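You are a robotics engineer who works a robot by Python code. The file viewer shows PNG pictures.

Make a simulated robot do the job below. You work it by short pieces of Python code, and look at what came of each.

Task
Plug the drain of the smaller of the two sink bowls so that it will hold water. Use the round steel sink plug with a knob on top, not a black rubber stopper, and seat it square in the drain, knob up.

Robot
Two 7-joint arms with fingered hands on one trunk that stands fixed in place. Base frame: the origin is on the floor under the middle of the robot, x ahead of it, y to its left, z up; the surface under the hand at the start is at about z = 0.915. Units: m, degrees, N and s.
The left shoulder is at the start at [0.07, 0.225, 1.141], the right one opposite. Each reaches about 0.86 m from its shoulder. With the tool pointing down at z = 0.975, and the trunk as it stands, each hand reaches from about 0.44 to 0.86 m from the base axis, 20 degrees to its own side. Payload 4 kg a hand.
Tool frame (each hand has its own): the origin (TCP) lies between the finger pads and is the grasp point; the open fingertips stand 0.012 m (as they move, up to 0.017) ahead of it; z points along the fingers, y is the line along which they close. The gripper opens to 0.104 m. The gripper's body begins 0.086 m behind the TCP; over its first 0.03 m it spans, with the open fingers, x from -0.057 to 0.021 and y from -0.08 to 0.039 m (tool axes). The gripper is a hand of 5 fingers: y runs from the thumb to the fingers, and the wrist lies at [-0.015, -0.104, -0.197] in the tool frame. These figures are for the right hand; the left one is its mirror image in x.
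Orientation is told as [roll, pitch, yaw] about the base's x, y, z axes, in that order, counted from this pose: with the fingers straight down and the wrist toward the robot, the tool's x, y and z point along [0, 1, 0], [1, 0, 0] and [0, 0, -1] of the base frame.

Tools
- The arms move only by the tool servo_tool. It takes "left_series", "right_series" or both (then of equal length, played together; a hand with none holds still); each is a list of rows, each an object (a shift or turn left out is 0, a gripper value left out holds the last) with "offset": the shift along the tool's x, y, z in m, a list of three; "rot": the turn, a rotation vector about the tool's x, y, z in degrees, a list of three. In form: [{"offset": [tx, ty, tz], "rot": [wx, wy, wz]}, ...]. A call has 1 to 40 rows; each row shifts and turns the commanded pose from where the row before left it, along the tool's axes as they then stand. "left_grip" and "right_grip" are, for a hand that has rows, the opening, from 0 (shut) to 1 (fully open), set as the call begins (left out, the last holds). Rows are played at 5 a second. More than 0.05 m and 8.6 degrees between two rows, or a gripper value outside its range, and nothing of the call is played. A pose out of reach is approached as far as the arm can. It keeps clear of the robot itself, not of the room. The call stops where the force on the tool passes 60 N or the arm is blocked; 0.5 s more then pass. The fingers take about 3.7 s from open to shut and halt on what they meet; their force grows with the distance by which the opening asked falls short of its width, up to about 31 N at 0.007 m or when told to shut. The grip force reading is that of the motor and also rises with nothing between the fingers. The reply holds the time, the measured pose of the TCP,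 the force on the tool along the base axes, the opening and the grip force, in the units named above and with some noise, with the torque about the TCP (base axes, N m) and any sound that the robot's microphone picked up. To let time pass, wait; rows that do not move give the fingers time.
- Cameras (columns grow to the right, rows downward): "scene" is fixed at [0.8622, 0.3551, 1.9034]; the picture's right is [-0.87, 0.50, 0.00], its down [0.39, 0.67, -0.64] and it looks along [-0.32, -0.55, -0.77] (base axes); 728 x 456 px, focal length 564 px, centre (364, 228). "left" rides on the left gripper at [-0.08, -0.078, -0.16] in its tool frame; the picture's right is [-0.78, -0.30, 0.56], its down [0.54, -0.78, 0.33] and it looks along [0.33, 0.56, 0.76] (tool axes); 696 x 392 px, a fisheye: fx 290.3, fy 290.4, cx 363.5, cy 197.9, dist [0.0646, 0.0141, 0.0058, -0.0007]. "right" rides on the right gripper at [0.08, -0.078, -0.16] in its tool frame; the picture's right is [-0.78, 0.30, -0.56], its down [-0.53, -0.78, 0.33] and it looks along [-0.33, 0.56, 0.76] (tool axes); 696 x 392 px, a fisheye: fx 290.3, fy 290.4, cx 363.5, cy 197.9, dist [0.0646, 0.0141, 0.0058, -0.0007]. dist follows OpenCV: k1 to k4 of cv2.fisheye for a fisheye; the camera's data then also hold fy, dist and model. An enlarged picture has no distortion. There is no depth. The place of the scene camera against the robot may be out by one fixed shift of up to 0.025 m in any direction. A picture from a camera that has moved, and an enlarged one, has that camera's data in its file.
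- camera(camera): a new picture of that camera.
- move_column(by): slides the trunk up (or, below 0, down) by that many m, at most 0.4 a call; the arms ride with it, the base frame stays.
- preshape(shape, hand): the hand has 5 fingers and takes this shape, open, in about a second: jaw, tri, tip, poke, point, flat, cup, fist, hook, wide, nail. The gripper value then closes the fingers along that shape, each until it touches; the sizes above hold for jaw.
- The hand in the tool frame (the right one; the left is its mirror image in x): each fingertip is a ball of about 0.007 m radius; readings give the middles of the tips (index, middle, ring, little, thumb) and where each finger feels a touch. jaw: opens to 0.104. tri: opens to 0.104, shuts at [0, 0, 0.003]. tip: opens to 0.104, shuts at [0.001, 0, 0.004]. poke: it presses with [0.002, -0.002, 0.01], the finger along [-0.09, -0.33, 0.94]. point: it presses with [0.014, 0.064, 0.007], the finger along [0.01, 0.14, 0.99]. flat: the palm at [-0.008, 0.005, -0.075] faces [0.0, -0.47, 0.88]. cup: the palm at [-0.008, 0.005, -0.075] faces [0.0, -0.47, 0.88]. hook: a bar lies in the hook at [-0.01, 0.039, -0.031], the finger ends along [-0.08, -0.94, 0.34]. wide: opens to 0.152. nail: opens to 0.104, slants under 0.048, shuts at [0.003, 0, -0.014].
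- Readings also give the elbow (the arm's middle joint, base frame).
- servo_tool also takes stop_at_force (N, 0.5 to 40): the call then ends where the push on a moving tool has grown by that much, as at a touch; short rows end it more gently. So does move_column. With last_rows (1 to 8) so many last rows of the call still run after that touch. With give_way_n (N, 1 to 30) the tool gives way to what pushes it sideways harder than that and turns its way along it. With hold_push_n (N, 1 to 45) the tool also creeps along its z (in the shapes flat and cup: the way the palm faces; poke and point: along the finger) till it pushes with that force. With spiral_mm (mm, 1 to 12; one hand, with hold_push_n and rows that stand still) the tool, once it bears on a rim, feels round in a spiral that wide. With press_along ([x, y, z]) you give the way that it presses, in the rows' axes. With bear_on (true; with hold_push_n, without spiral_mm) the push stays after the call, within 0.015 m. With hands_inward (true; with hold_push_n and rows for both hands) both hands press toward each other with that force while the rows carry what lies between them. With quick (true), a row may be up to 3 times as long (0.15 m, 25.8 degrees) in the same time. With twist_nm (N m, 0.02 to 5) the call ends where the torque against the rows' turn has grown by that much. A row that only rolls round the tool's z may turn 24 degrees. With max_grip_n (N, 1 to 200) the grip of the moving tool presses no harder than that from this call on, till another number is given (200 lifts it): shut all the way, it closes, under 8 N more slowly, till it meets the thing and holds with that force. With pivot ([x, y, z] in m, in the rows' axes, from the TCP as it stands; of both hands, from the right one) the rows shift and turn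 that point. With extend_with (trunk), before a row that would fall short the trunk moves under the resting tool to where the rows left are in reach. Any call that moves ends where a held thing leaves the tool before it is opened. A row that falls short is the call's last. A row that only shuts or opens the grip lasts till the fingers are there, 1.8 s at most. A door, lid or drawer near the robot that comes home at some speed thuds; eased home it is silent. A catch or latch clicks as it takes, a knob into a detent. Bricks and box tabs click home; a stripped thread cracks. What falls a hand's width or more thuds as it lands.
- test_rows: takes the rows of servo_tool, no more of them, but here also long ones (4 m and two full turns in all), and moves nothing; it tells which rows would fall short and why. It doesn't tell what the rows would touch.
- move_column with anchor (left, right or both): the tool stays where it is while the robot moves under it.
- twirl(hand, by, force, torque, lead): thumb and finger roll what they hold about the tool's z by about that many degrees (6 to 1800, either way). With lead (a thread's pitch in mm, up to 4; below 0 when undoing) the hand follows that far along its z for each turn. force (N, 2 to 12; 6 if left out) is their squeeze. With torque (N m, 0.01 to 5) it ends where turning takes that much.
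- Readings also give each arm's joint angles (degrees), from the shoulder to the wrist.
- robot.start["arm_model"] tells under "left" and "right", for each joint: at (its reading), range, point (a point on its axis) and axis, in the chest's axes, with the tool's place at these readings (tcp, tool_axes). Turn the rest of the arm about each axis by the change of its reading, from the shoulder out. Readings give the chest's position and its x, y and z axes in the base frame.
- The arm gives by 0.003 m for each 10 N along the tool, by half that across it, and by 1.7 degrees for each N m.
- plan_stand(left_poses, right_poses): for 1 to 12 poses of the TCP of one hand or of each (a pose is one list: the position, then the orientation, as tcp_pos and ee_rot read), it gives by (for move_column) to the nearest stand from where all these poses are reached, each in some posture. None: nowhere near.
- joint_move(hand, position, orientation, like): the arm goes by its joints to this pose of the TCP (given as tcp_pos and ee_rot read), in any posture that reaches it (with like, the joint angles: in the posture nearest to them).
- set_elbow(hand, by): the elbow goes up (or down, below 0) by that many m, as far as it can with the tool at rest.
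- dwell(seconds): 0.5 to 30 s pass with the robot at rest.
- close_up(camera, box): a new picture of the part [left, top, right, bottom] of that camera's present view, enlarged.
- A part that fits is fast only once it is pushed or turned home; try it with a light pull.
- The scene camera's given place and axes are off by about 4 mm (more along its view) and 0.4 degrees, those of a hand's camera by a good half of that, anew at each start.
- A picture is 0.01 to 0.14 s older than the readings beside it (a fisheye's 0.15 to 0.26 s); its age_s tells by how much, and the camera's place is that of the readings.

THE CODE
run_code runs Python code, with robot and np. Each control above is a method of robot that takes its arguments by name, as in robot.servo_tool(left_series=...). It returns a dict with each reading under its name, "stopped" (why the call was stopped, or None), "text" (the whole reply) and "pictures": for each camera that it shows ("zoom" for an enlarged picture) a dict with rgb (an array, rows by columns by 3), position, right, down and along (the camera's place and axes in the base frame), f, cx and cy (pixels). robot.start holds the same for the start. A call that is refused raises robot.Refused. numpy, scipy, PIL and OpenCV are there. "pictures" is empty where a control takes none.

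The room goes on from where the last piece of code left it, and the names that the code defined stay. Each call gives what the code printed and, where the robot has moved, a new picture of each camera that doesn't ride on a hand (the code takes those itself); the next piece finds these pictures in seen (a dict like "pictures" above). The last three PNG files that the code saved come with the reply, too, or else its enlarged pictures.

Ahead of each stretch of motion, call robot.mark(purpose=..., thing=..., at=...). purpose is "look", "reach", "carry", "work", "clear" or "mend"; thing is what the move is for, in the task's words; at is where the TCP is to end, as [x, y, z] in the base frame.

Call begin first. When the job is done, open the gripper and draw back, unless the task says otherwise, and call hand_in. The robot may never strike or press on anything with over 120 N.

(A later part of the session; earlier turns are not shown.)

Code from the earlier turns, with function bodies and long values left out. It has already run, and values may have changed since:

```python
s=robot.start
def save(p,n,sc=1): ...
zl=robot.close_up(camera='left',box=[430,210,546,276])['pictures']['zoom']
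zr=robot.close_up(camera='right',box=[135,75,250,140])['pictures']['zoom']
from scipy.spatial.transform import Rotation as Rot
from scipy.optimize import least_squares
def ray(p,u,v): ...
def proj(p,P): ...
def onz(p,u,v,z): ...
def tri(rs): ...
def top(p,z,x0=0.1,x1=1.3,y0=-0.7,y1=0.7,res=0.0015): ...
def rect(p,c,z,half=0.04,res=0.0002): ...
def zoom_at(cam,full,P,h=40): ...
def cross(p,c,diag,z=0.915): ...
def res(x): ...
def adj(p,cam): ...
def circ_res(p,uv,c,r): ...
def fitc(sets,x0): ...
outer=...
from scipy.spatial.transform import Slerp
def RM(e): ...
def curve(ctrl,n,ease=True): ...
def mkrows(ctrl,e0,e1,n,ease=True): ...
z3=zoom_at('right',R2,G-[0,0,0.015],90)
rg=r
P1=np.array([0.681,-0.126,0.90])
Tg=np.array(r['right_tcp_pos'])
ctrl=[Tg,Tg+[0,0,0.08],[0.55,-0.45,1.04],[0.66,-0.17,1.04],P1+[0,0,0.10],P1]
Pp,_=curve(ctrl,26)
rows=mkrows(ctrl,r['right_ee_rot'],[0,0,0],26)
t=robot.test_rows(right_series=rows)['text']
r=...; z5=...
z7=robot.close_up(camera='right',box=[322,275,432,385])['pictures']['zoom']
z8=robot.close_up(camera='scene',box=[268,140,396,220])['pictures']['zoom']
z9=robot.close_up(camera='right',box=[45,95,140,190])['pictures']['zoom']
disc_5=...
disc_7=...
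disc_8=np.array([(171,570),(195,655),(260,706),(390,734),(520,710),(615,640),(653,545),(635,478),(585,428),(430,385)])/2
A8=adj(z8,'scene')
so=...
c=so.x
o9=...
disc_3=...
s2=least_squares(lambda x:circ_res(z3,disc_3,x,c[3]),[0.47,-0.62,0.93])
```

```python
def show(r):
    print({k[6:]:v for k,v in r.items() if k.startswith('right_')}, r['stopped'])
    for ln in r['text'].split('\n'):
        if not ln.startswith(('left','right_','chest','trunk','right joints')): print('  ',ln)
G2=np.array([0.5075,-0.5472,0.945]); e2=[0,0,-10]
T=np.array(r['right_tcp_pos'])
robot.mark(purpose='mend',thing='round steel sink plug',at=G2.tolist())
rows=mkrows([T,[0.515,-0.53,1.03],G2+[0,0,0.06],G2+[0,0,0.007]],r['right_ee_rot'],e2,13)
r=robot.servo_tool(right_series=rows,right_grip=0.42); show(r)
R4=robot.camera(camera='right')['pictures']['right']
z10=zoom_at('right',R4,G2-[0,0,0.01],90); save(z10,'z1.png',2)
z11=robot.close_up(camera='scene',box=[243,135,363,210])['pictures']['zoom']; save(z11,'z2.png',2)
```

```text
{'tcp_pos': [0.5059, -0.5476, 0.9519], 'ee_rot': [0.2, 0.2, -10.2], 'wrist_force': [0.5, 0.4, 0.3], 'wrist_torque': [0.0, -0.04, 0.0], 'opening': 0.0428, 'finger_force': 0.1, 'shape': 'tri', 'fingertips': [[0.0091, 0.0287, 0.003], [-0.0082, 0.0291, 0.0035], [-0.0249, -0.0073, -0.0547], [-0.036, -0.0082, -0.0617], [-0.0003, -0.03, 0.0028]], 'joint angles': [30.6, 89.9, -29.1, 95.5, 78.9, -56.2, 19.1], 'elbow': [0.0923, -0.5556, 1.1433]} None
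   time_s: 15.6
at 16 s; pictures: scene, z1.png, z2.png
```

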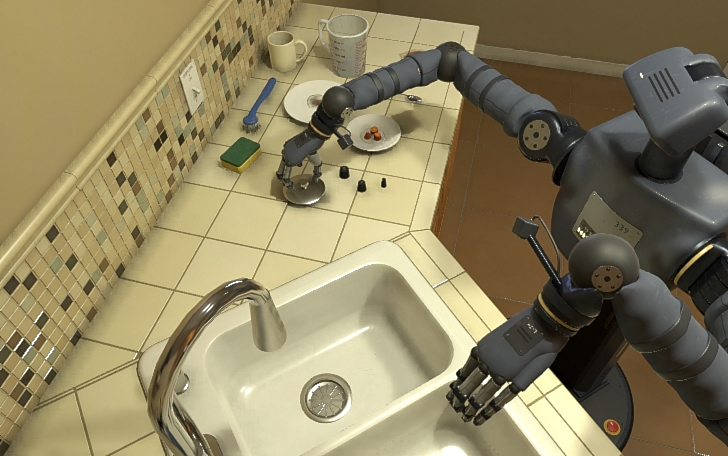

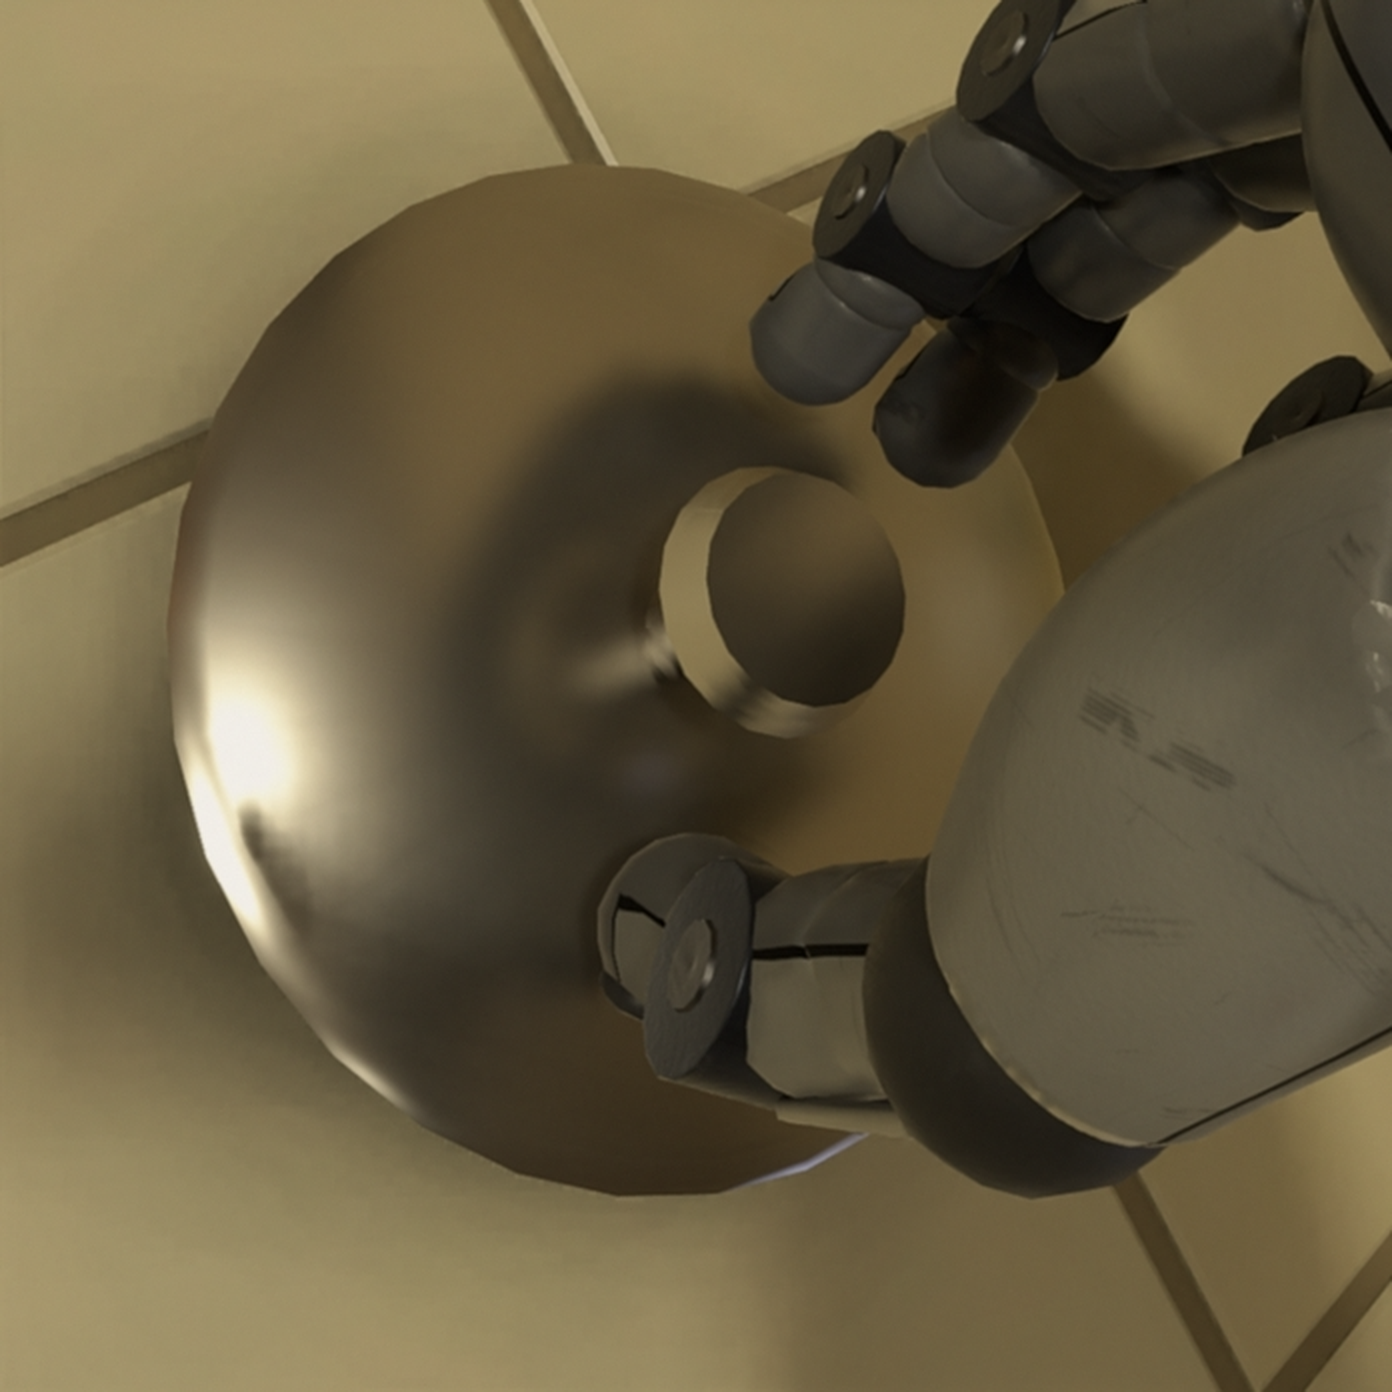

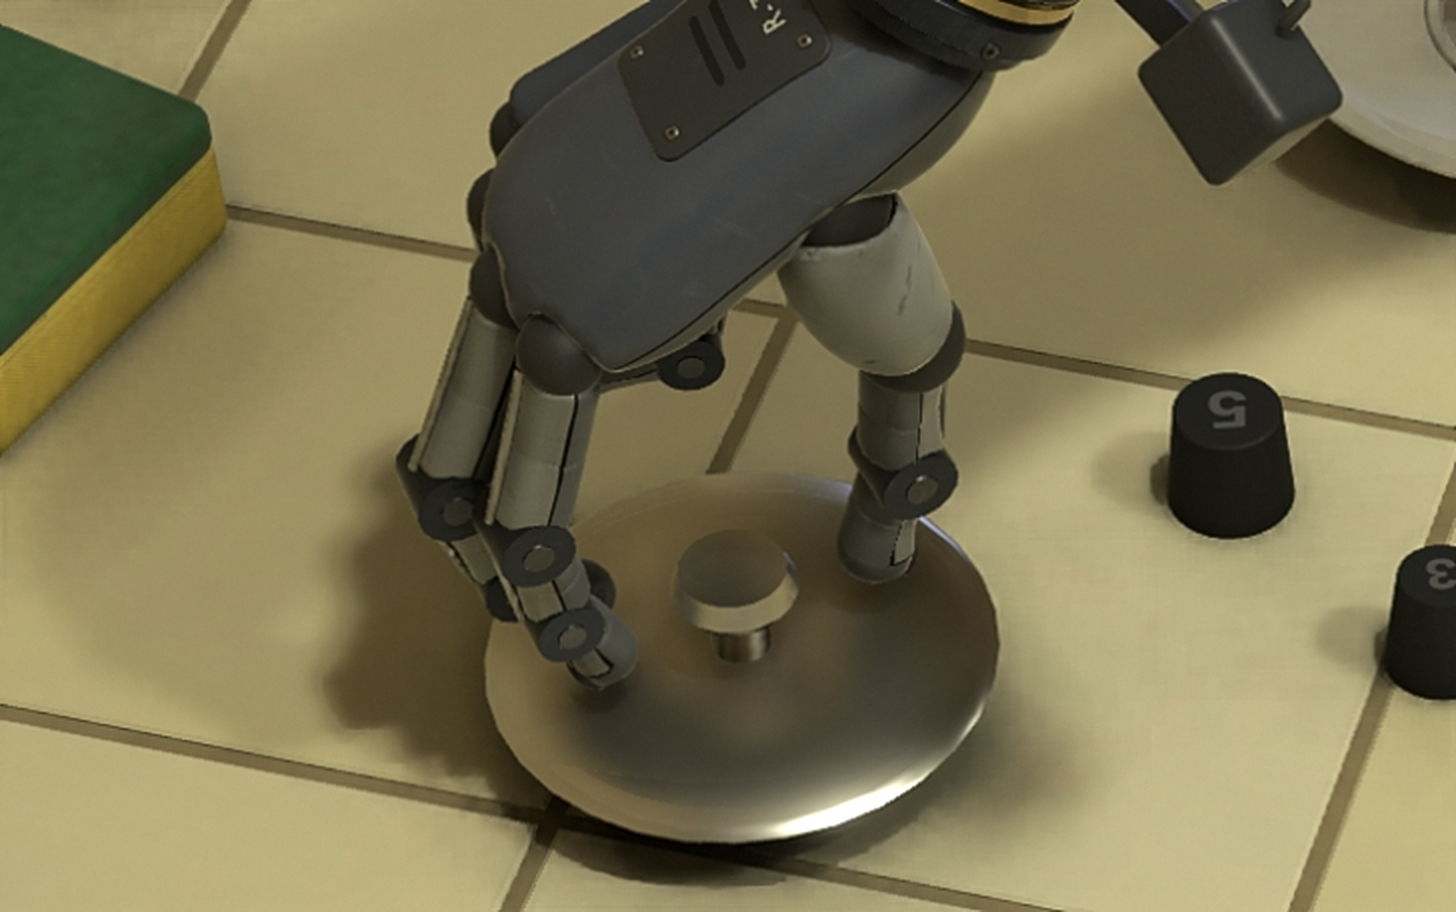

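```python
disc_10=np.array([(167,630),(182,515),(212,420),(270,325),(410,205),(570,164),(660,171),(810,228),(1018,450),(1062,585),(175,740),(205,855),(335,1053),(520,1173),(620,1195),(720,1192),(865,1134)])/2
s2=least_squares(lambda x:circ_res(z10,disc_10,x,0.052),[0.5,-0.55,0.93])
T=np.array(r['right_tcp_pos']);Rm=RM(r['right_ee_rot'])
pt=Rm.T@(s2.x-T); print(s2.x.round(4),np.abs(s2.fun).max(),pt.round(4))
s3=least_squares(lambda x:circ_res(z3,disc_3,x,0.052),[0.47,-0.62,0.93]); pt0=RM(rg['right_ee_rot']).T@(s3.x-Tg); print('first grip',pt0.round(4))
d=np.clip(pt[:2]-[-0.0003,0],-0.003,0.003); print(d)
rows=[{'offset':[d[0]/2,d[1]/2,0.002]}]*2+[{'offset':[0,0,0.0012]}]*6
r=robot.servo_tool(right_series=rows,stop_at_force=2.0); show(r)
R4=robot.camera(camera='right')['pictures']['right']
z10b=zoom_at('right',R4,G2-[0,0,0.01],90); save(z10b,'z1.png',2)
z11=robot.close_up(camera='scene',box=[243,135,363,210])['pictures']['zoom']; save(z11,'z2.png',2)
```

```text
[ 0.5095 -0.545   0.93  ] 0.0005212525227222889 [0.0031 0.0031 0.0219]
first grip [-0.0012 -0.0002  0.0224]
[0.003 0.003]
{'tcp_pos': [0.51, -0.5454, 0.9454], 'ee_rot': [0.2, 0.2, -10.2], 'wrist_force': [-0.8, -0.5, 1.5], 'wrist_torque': [0.0, 0.02, 0.0], 'opening': 0.0432, 'finger_force': 0.0, 'shape': 'tri', 'fingertips': [[0.0091, 0.0287, 0.003], [-0.0093, 0.028, 0.0033], [-0.0249, -0.0073, -0.0547], [-0.036, -0.0082, -0.0617], [-0.0003, -0.03, 0.0028]], 'touch': [None, None, None, None, [0.0043, -0.034, 0.0121]], 'joint angles': [30.8, 88.3, -29.0, 95.2, 77.4, -56.6, 19.6], 'elbow': [0.0961, -0.5577, 1.1351]} stopped in row 7 (right hand): the force on the tool changed by as much as was asked; the commanded pose now lies on the row's line, as far along as the tool got
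   time_s: 17.4
   stopped in row 7 (right hand): the force on the tool changed by as much as was asked; the commanded pose now lies on the row's line, as far along as the tool got
at 17 s; pictures: scene, z1.png, z2.png
```

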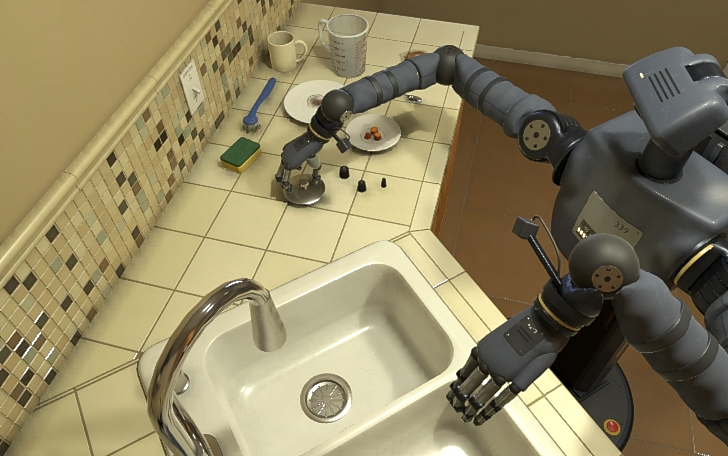

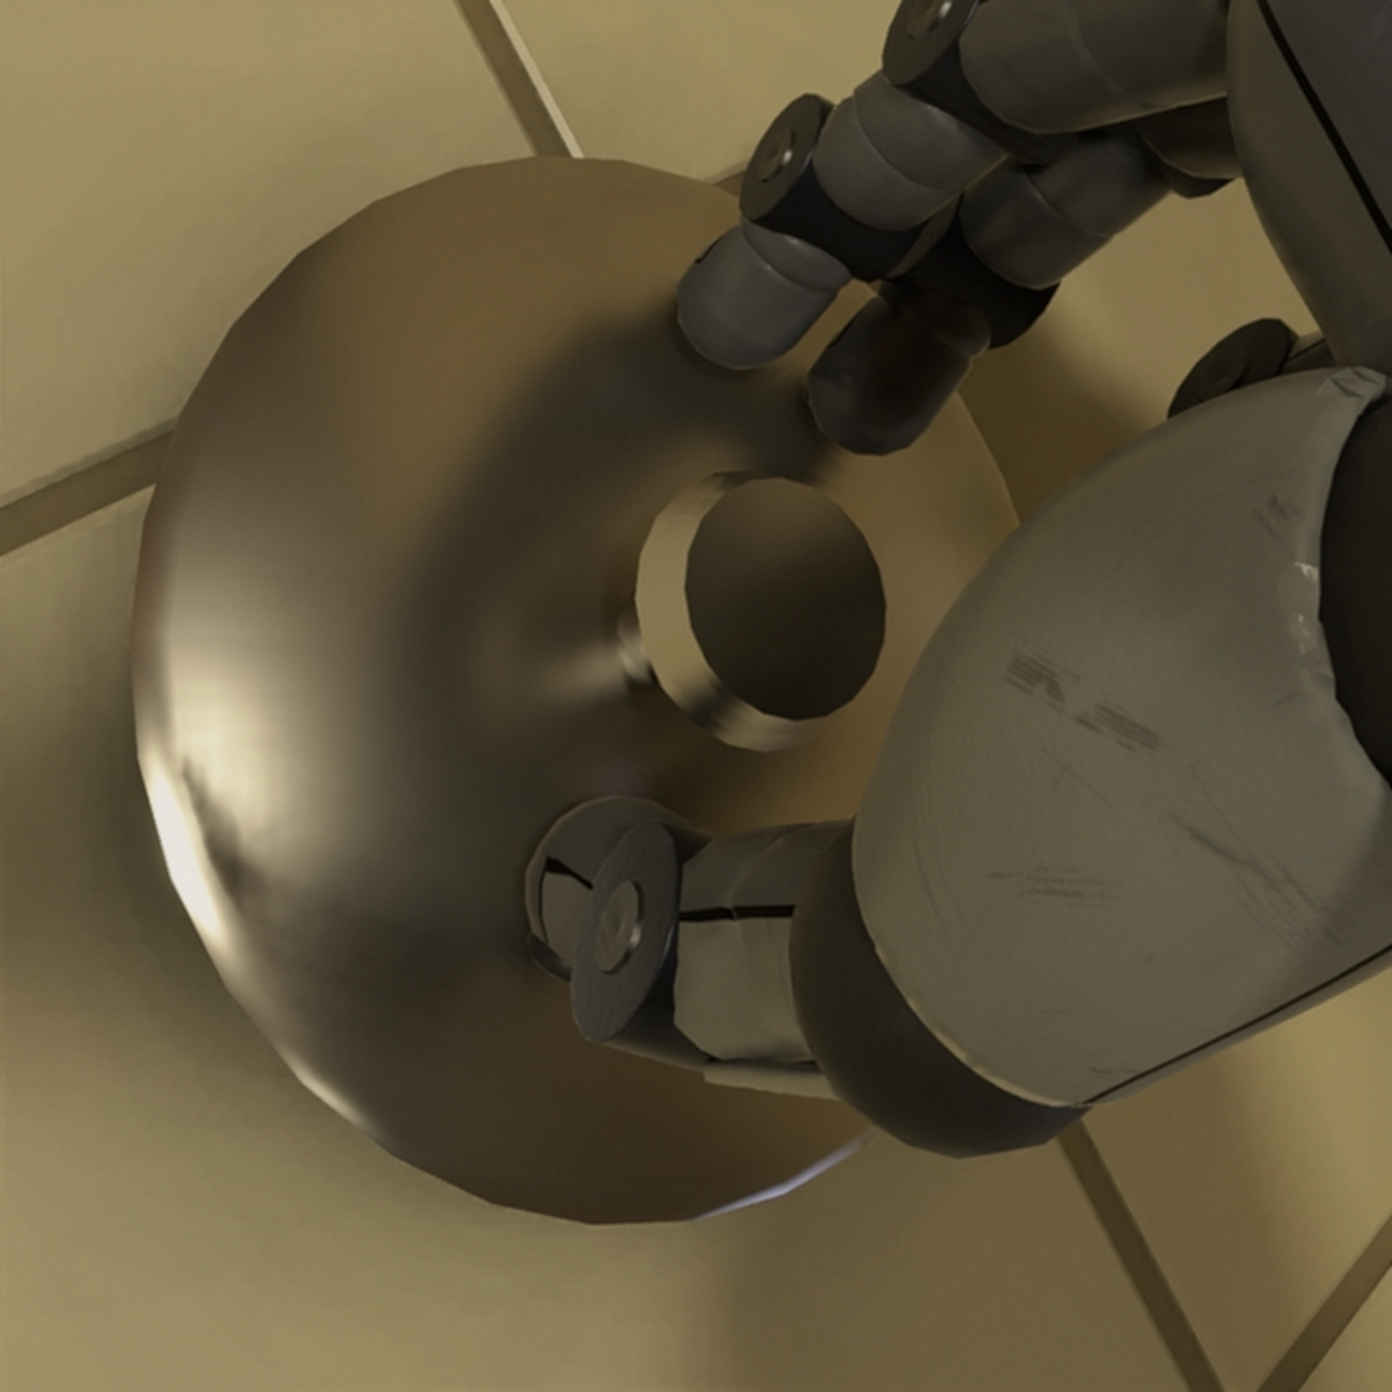

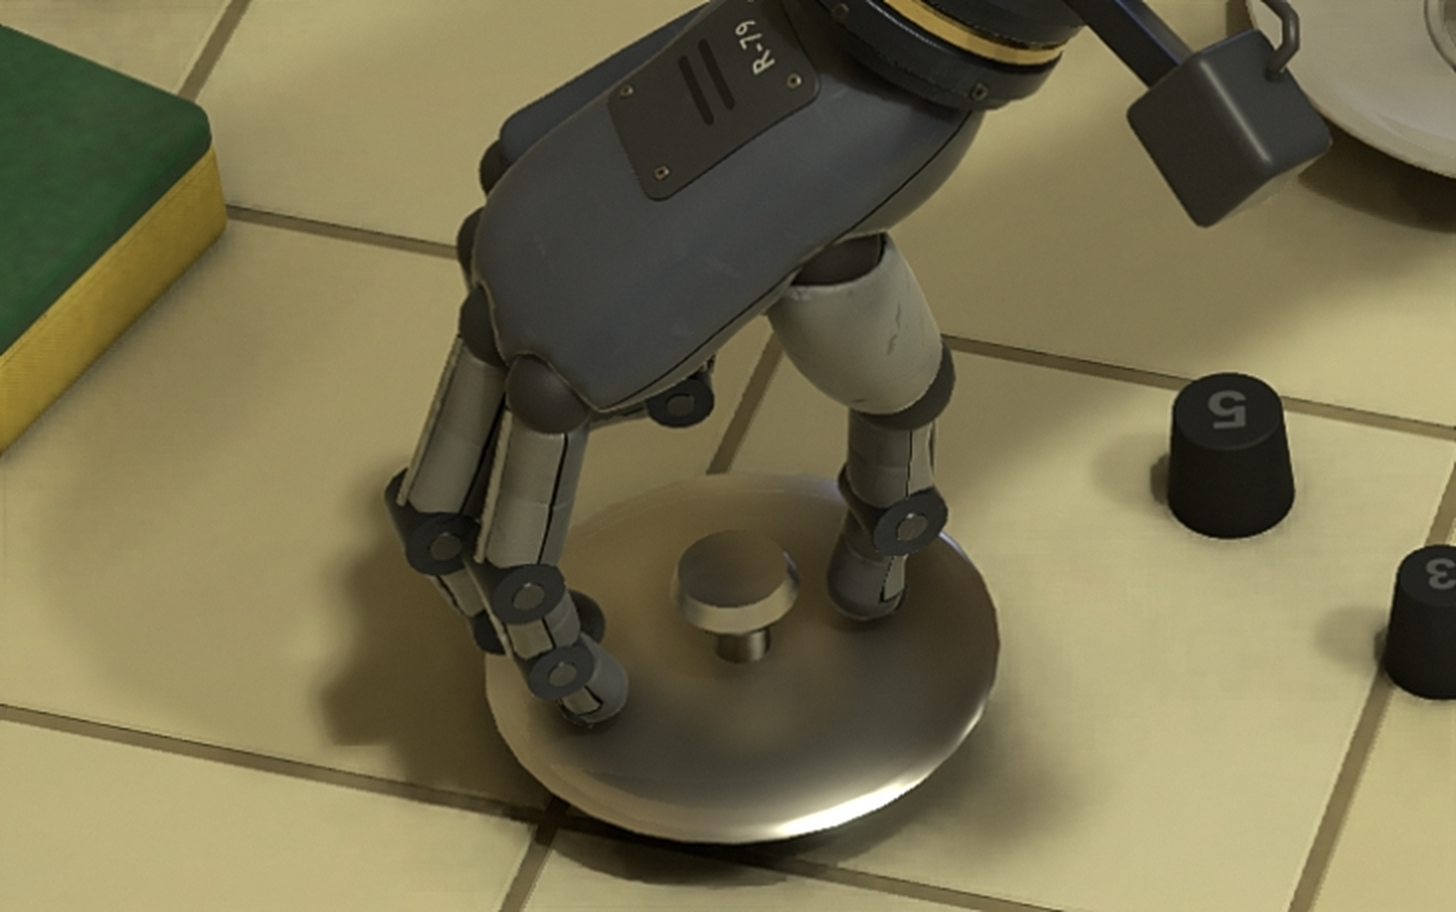

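```python
r=robot.servo_tool(right_series=[{'offset':[0,0,-0.001]}]+[{}]*8,right_grip=0.0,max_grip_n=12); show(r)
rg2=r
z12=robot.close_up(camera='right',box=[255,170,435,350])['pictures']['zoom']; save(z12,'z1.png',2)
z13=robot.close_up(camera='scene',box=[243,135,363,210])['pictures']['zoom']; save(z13,'z2.png',2)
```

```text
{'tcp_pos': [0.5106, -0.5449, 0.9463], 'ee_rot': [0.2, 0.2, -10.2], 'wrist_force': [-0.1, 0.2, -0.1], 'mean force': [-0.13, 0.23, 0.12], 'wrist_torque': [-0.02, 0.01, 0.02], 'opening': 0.0107, 'finger_force': 11.8, 'shape': 'tri', 'fingertips': [[0.0093, 0.0096, 0.0035], [-0.0091, 0.0075, 0.0044], [-0.0248, -0.0073, -0.0593], [-0.0365, -0.0083, -0.0651], [0.0002, -0.0173, 0.0024]], 'touch': [[0.0059, 0.008, 0.0032], [-0.0071, 0.0065, -0.0008], None, None, [0.0004, -0.0163, -0.0006]], 'joint angles': [30.8, 88.3, -29.0, 95.2, 77.4, -56.7, 19.5], 'elbow': [0.0961, -0.5577, 1.1351]} None
   time_s: 19.6
at 20 s; pictures: scene, z1.png, z2.png
```

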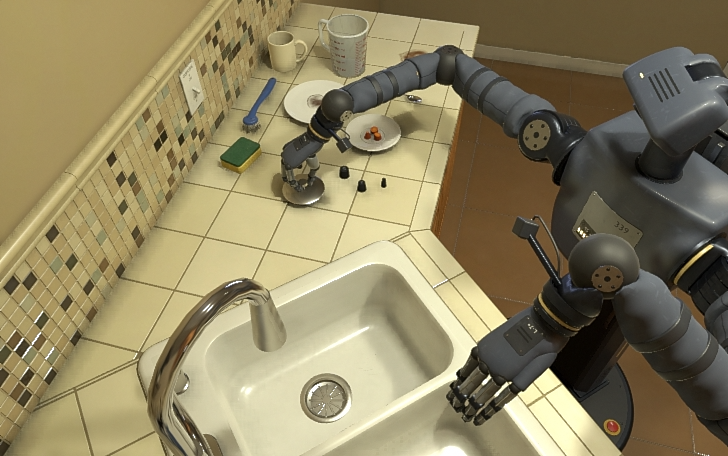

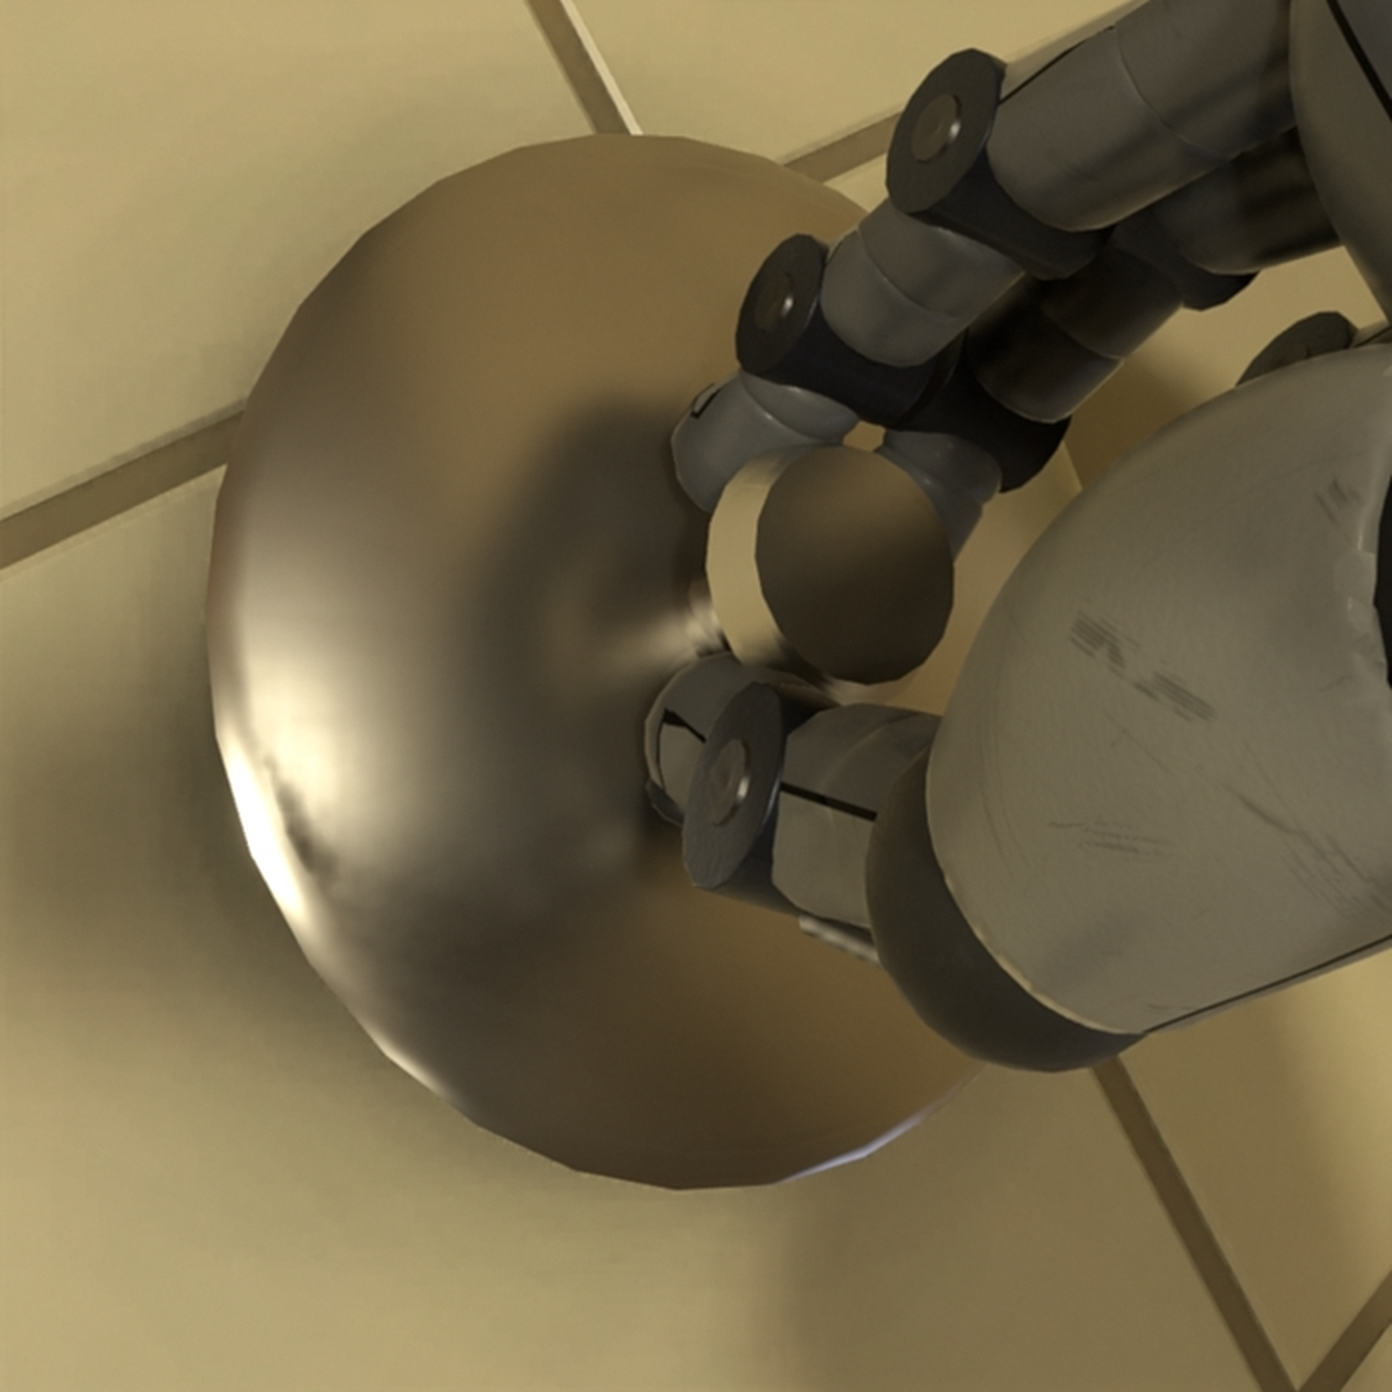

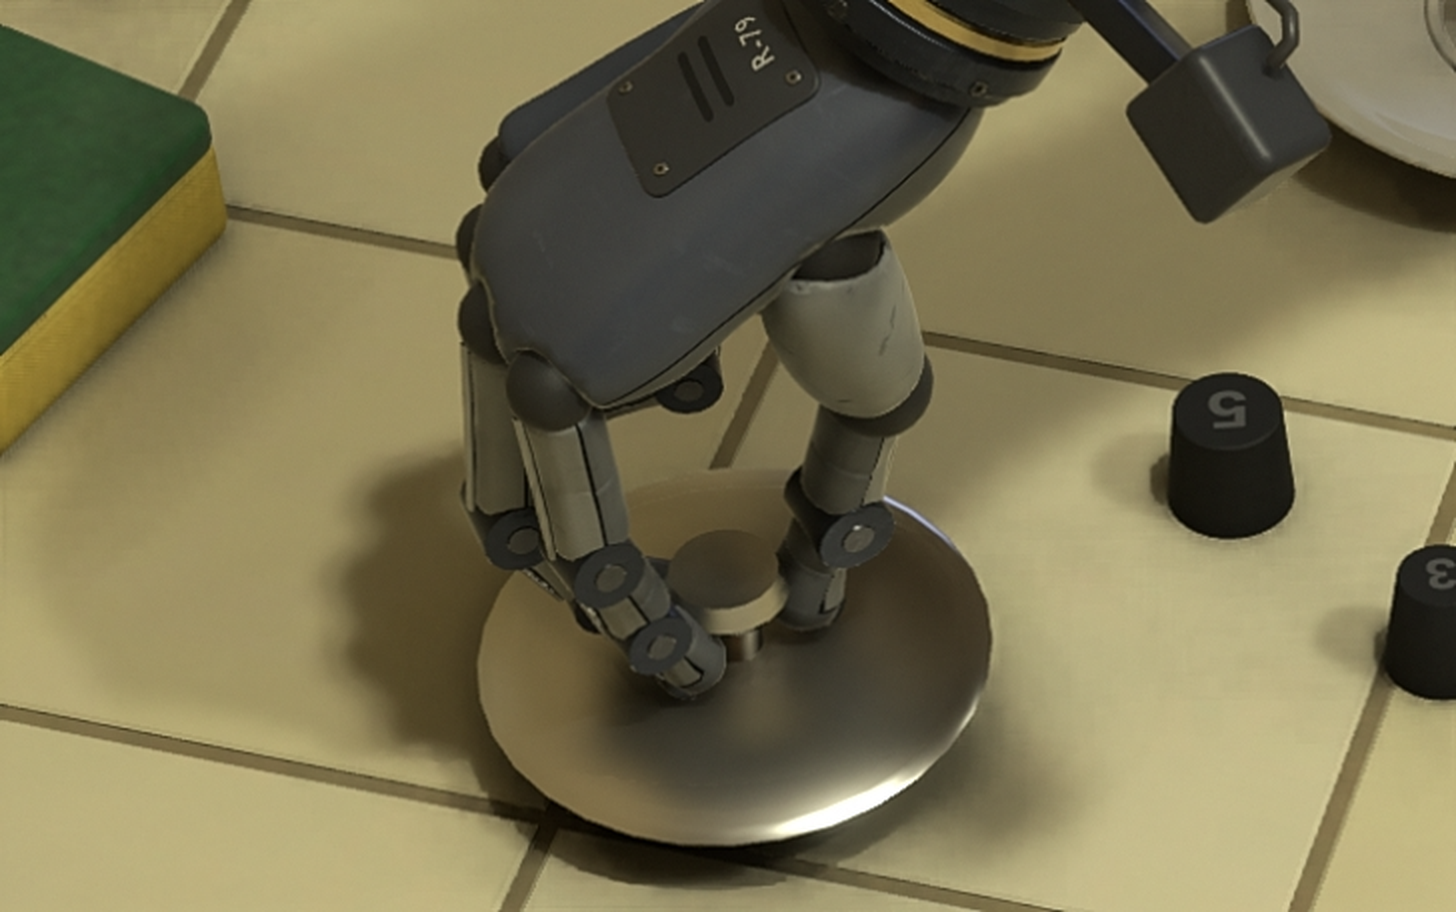

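```python
T=np.array(r['right_tcp_pos'])
robot.mark(purpose='carry',thing='round steel sink plug',at=[0.681,-0.126,0.90])
Q=T+[0.005,0.012,0.04]
r=robot.servo_tool(right_series=mkrows([T,T+[0,0,0.025],Q],r['right_ee_rot'],r['right_ee_rot'],6)); show(r)
z14=robot.close_up(camera='right',box=[255,170,435,350])['pictures']['zoom']; save(z14,'z1.png',2)
z15=robot.close_up(camera='scene',box=[243,135,363,210])['pictures']['zoom']; save(z15,'z2.png',2)
```

```text
{'tcp_pos': [0.5152, -0.5328, 0.9862], 'ee_rot': [0.2, 0.2, -10.4], 'wrist_force': [0.0, 0.1, -0.8], 'wrist_torque': [0.01, -0.02, -0.02], 'opening': 0.0098, 'finger_force': 12.4, 'shape': 'tri', 'fingertips': [[0.0086, 0.0082, 0.004], [-0.0071, 0.0068, 0.0029], [-0.0253, -0.0051, -0.0663], [-0.0368, -0.0058, -0.0708], [-0.0001, -0.0185, 0.0036]], 'touch': [[0.007, 0.0087, 0.0], [-0.0086, 0.0064, 0.0006], None, None, [0.0016, -0.0166, 0.0003]], 'joint angles': [36.3, 85.2, -25.2, 96.0, 75.5, -66.6, 19.8], 'elbow': [0.1062, -0.5525, 1.1227]} None
   time_s: 21.1
at 21 s; pictures: scene, z1.png, z2.png
```

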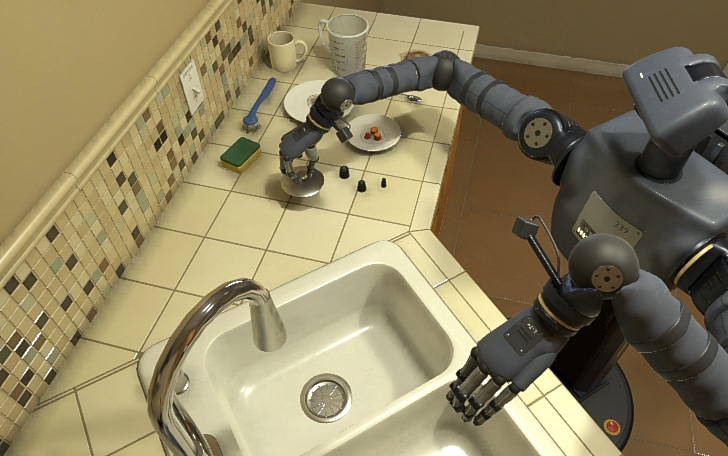

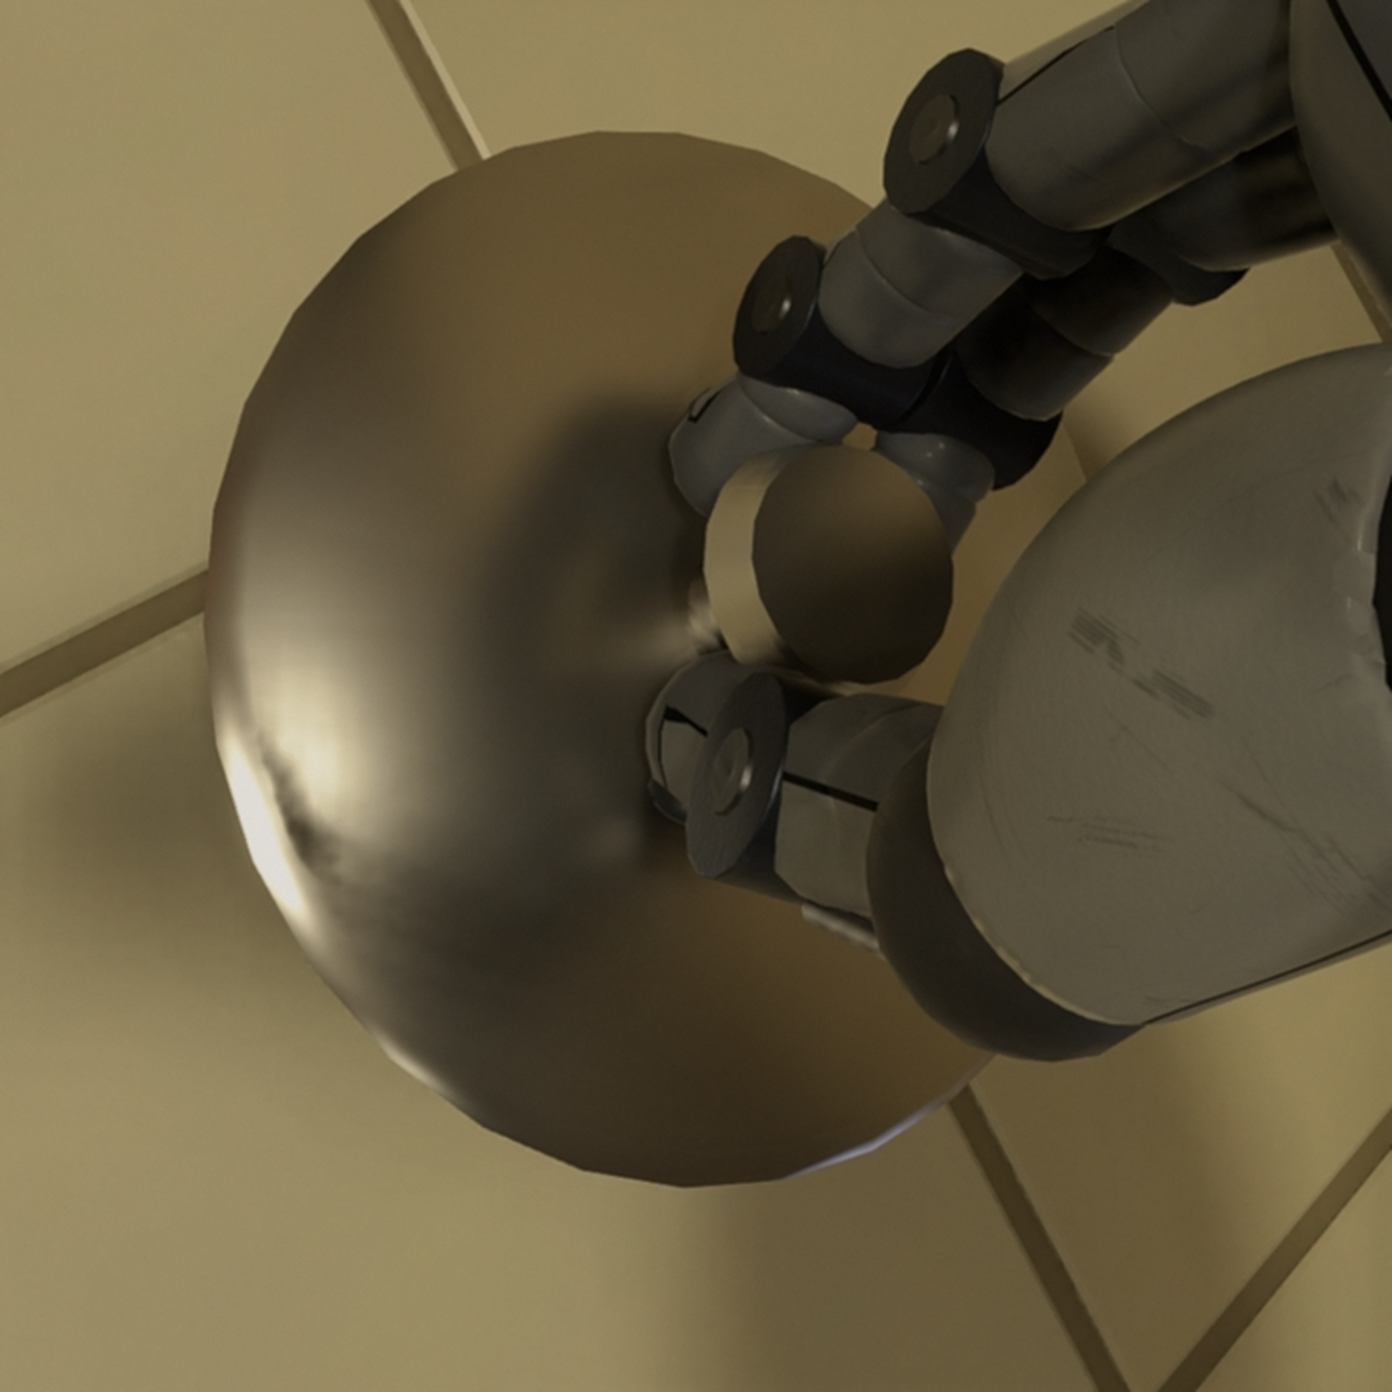

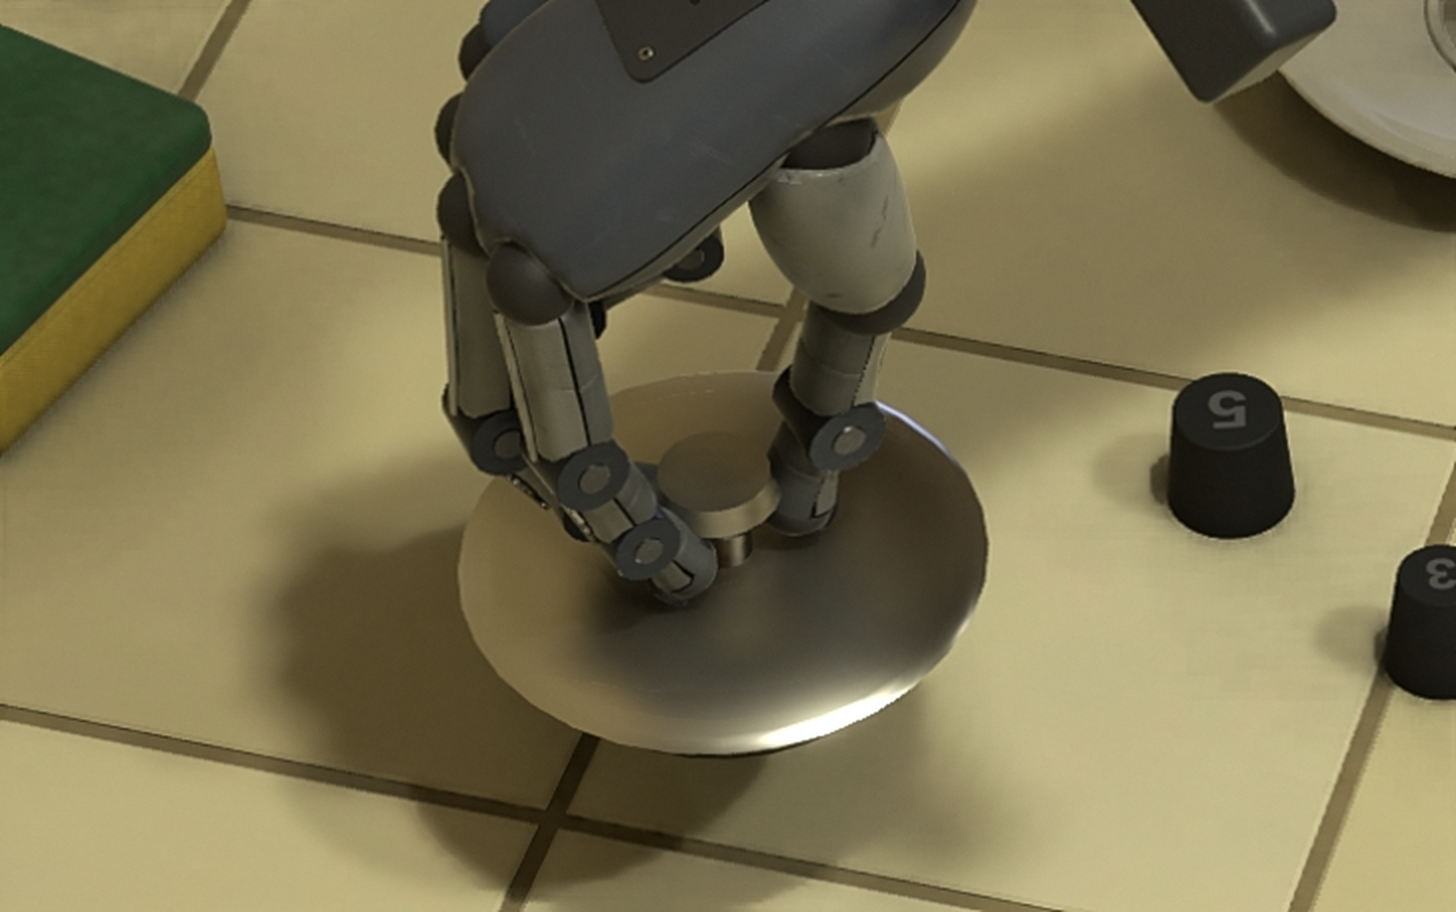

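```python
AM=s['arm_model']['right']; CH=np.array([-0.0005,0.0001,1.1423])
def fk(q):
    Rr=np.eye(3);t=np.zeros(3);ptsj=[];ax=[]
    for i in range(7):
        p=np.array(AM['point'][i]);a=np.array(AM['axis'][i]);a/=np.linalg.norm(a)
        ptsj.append(Rr@p+t+CH);ax.append(Rr@a)
        Ri=Rot.from_rotvec(a*np.radians(q[i]-AM['at'][i])).as_matrix()
        t=t+Rr@(p-Ri@p);Rr=Rr@Ri
    return Rr@np.array(AM['tcp'])+t+CH,Rr@np.array(AM['tool_axes']).T,np.array(ptsj),np.array(ax)
def sim(q,ctrl,e0,e1,n=100,W=np.ones(7)):
    P,u=curve(ctrl,n,False);Rs=Slerp([0,1],Rot.from_matrix([RM(e0),RM(e1)]))(u).as_matrix()
    q=np.array(q,float);out=[]
    for p,Rt in zip(P,Rs):
        for _ in range(3):
            tc,Rr,pj,ax=fk(q)
            J=np.vstack([np.cross(ax,tc-pj).T,ax.T])
            e=np.r_[p-tc,Rot.from_matrix(Rt@Rr.T).as_rotvec()]
            q+=np.degrees(W*(np.linalg.pinv(J*W)@e))
        out.append((p,q.copy(),fk(q)[2][3]))
    return out
o=sim(rg['right_joint angles'],[Tg,Tg+[0,0,0.08],[0.5521,-0.4388,1.0363]],[0,0,-20],[0,0,-12.8]); print(o[-1][1].round(1),o[-1][2].round(3),'seen [56.0, 66.9, -29.0, 100.9, 59.8, -90.0, 31.6] [0.1957, -0.5234, 1.0811]')
T=np.array(r['right_tcp_pos'])
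o=sim(r['right_joint angles'],[T,[0.56,-0.42,1.01],[0.66,-0.17,1.015],P1+[0,0,0.09],P1],r['right_ee_rot'],[0,0,0])
o+=sim(o[-1][1],[P1,[0.68,-0.126,0.752]],[0,0,0],[0,0,0],30)
for p,q,e in o[::10]+o[-1:]: print(p.round(3),q.round(0),e.round(3))
```

```text
[-23.6 118.2  19.5 100.7  89.8 -49.3  42.9] [ 0.151 -0.512  1.283] seen [56.0, 66.9, -29.0, 100.9, 59.8, -90.0, 31.6] [0.1957, -0.5234, 1.0811]
[ 0.515 -0.533  0.986] [ 36.  85. -25.  96.  75. -67.  20.] [ 0.107 -0.552  1.122]
[ 0.534 -0.486  0.995] [ 43.  77. -26.  99.  68. -76.  24.] [ 0.141 -0.543  1.092]
[ 0.553 -0.438  1.001] [ 49.  69. -28. 101.  62. -82.  28.] [ 0.179 -0.529  1.072]
[ 0.572 -0.391  1.006] [ 55.  61. -32. 102.  57. -87.  31.] [ 0.217 -0.508  1.059]
[ 0.591 -0.343  1.009] [ 59.  54. -35. 101.  53. -91.  34.] [ 0.253 -0.484  1.052]
[ 0.61  -0.296  1.01 ] [ 63.  46. -39.  99.  49. -93.  37.] [ 0.287 -0.455  1.048]
[ 0.629 -0.248  1.009] [ 66.  39. -42.  95.  46. -94.  39.] [ 0.316 -0.423  1.048]
[ 0.649 -0.2    1.006] [ 68.  32. -46.  91.  42. -94.  40.] [ 0.341 -0.388  1.05 ]
[ 0.668 -0.155  0.993] [ 70.  26. -49.  85.  39. -92.  41.] [ 0.359 -0.353  1.049]
[ 0.679 -0.13   0.951] [ 67.  22. -51.  81.  36. -87.  42.] [ 0.36  -0.336  1.032]
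[ 0.681 -0.126  0.9  ] [ 62.  22. -53.  80.  34. -81.  42.] [ 0.351 -0.335  1.009]
[ 0.681 -0.126  0.856] [ 59.  22. -54.  78.  31. -76.  43.] [ 0.342 -0.335  0.991]
[ 0.68  -0.126  0.806] [ 55.  22. -56.  75.  29. -70.  44.] [ 0.332 -0.331  0.972]
[ 0.68  -0.126  0.757] [ 52.  20. -57.  70.  26. -64.  44.] [ 0.324 -0.323  0.956]
[ 0.68  -0.126  0.752] [ 51.  20. -57.  70.  26. -63.  44.] [ 0.323 -0.322  0.954]
at 21 s; pictures: none, as the robot has not moved
```

```python
P1=np.array([0.680,-0.127,0.955])
ctrl=[T,[0.56,-0.42,1.012],[0.655,-0.19,1.015],P1+[-0.002,-0.005,0.045],P1]
rows=mkrows(ctrl,r['right_ee_rot'],[0,0,0],20)
t=robot.test_rows(right_series=rows)['text']; print(t)
if t.startswith('every row'):
    robot.mark(purpose='carry',thing='round steel sink plug',at=P1.tolist())
    r=robot.servo_tool(right_series=rows); show(r); print(r['chest position'])
    R5=robot.camera(camera='right')['pictures']['right']; save(R5,'r.png',2)
    z16=robot.close_up(camera='right',box=[195,160,405,370])['pictures']['zoom']; save(z16,'z1.png',2)
    z17=robot.close_up(camera='scene',box=[210,295,418,425])['pictures']['zoom']; save(z17,'z2.png',2)
```

```text
every row is in reach
right fingertips at the last pose, as now bent (base frame): [[0.686, -0.118, 0.951], [0.685, -0.135, 0.952], [0.673, -0.152, 1.021], [0.672, -0.164, 1.026], [0.66, -0.127, 0.952]]
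{'tcp_pos': [0.6794, -0.1262, 0.9549], 'ee_rot': [-0.1, -0.3, 0.4], 'wrist_force': [-0.6, -0.6, -0.5], 'wrist_torque': [0.01, 0.04, 0.02], 'opening': 0.0091, 'finger_force': 12.3, 'shape': 'tri', 'fingertips': [[0.0086, 0.0082, 0.004], [-0.0088, 0.0071, 0.0036], [-0.0253, -0.0051, -0.0663], [-0.0368, -0.0058, -0.0708], [-0.0001, -0.0185, 0.0036]], 'touch': [[0.0054, 0.0095, 0.0016], [-0.0084, 0.0063, 0.0023], None, None, [0.0007, -0.0158, -0.0008]], 'joint angles': [66.9, 21.9, -50.2, 81.7, 36.2, -87.0, 40.3], 'elbow': [0.3606, -0.3351, 1.0288]} None
   time_s: 25.5
[0.0017, 0.0005, 1.1405]
at 26 s; pictures: scene, r.png, z1.png, z2.png
```

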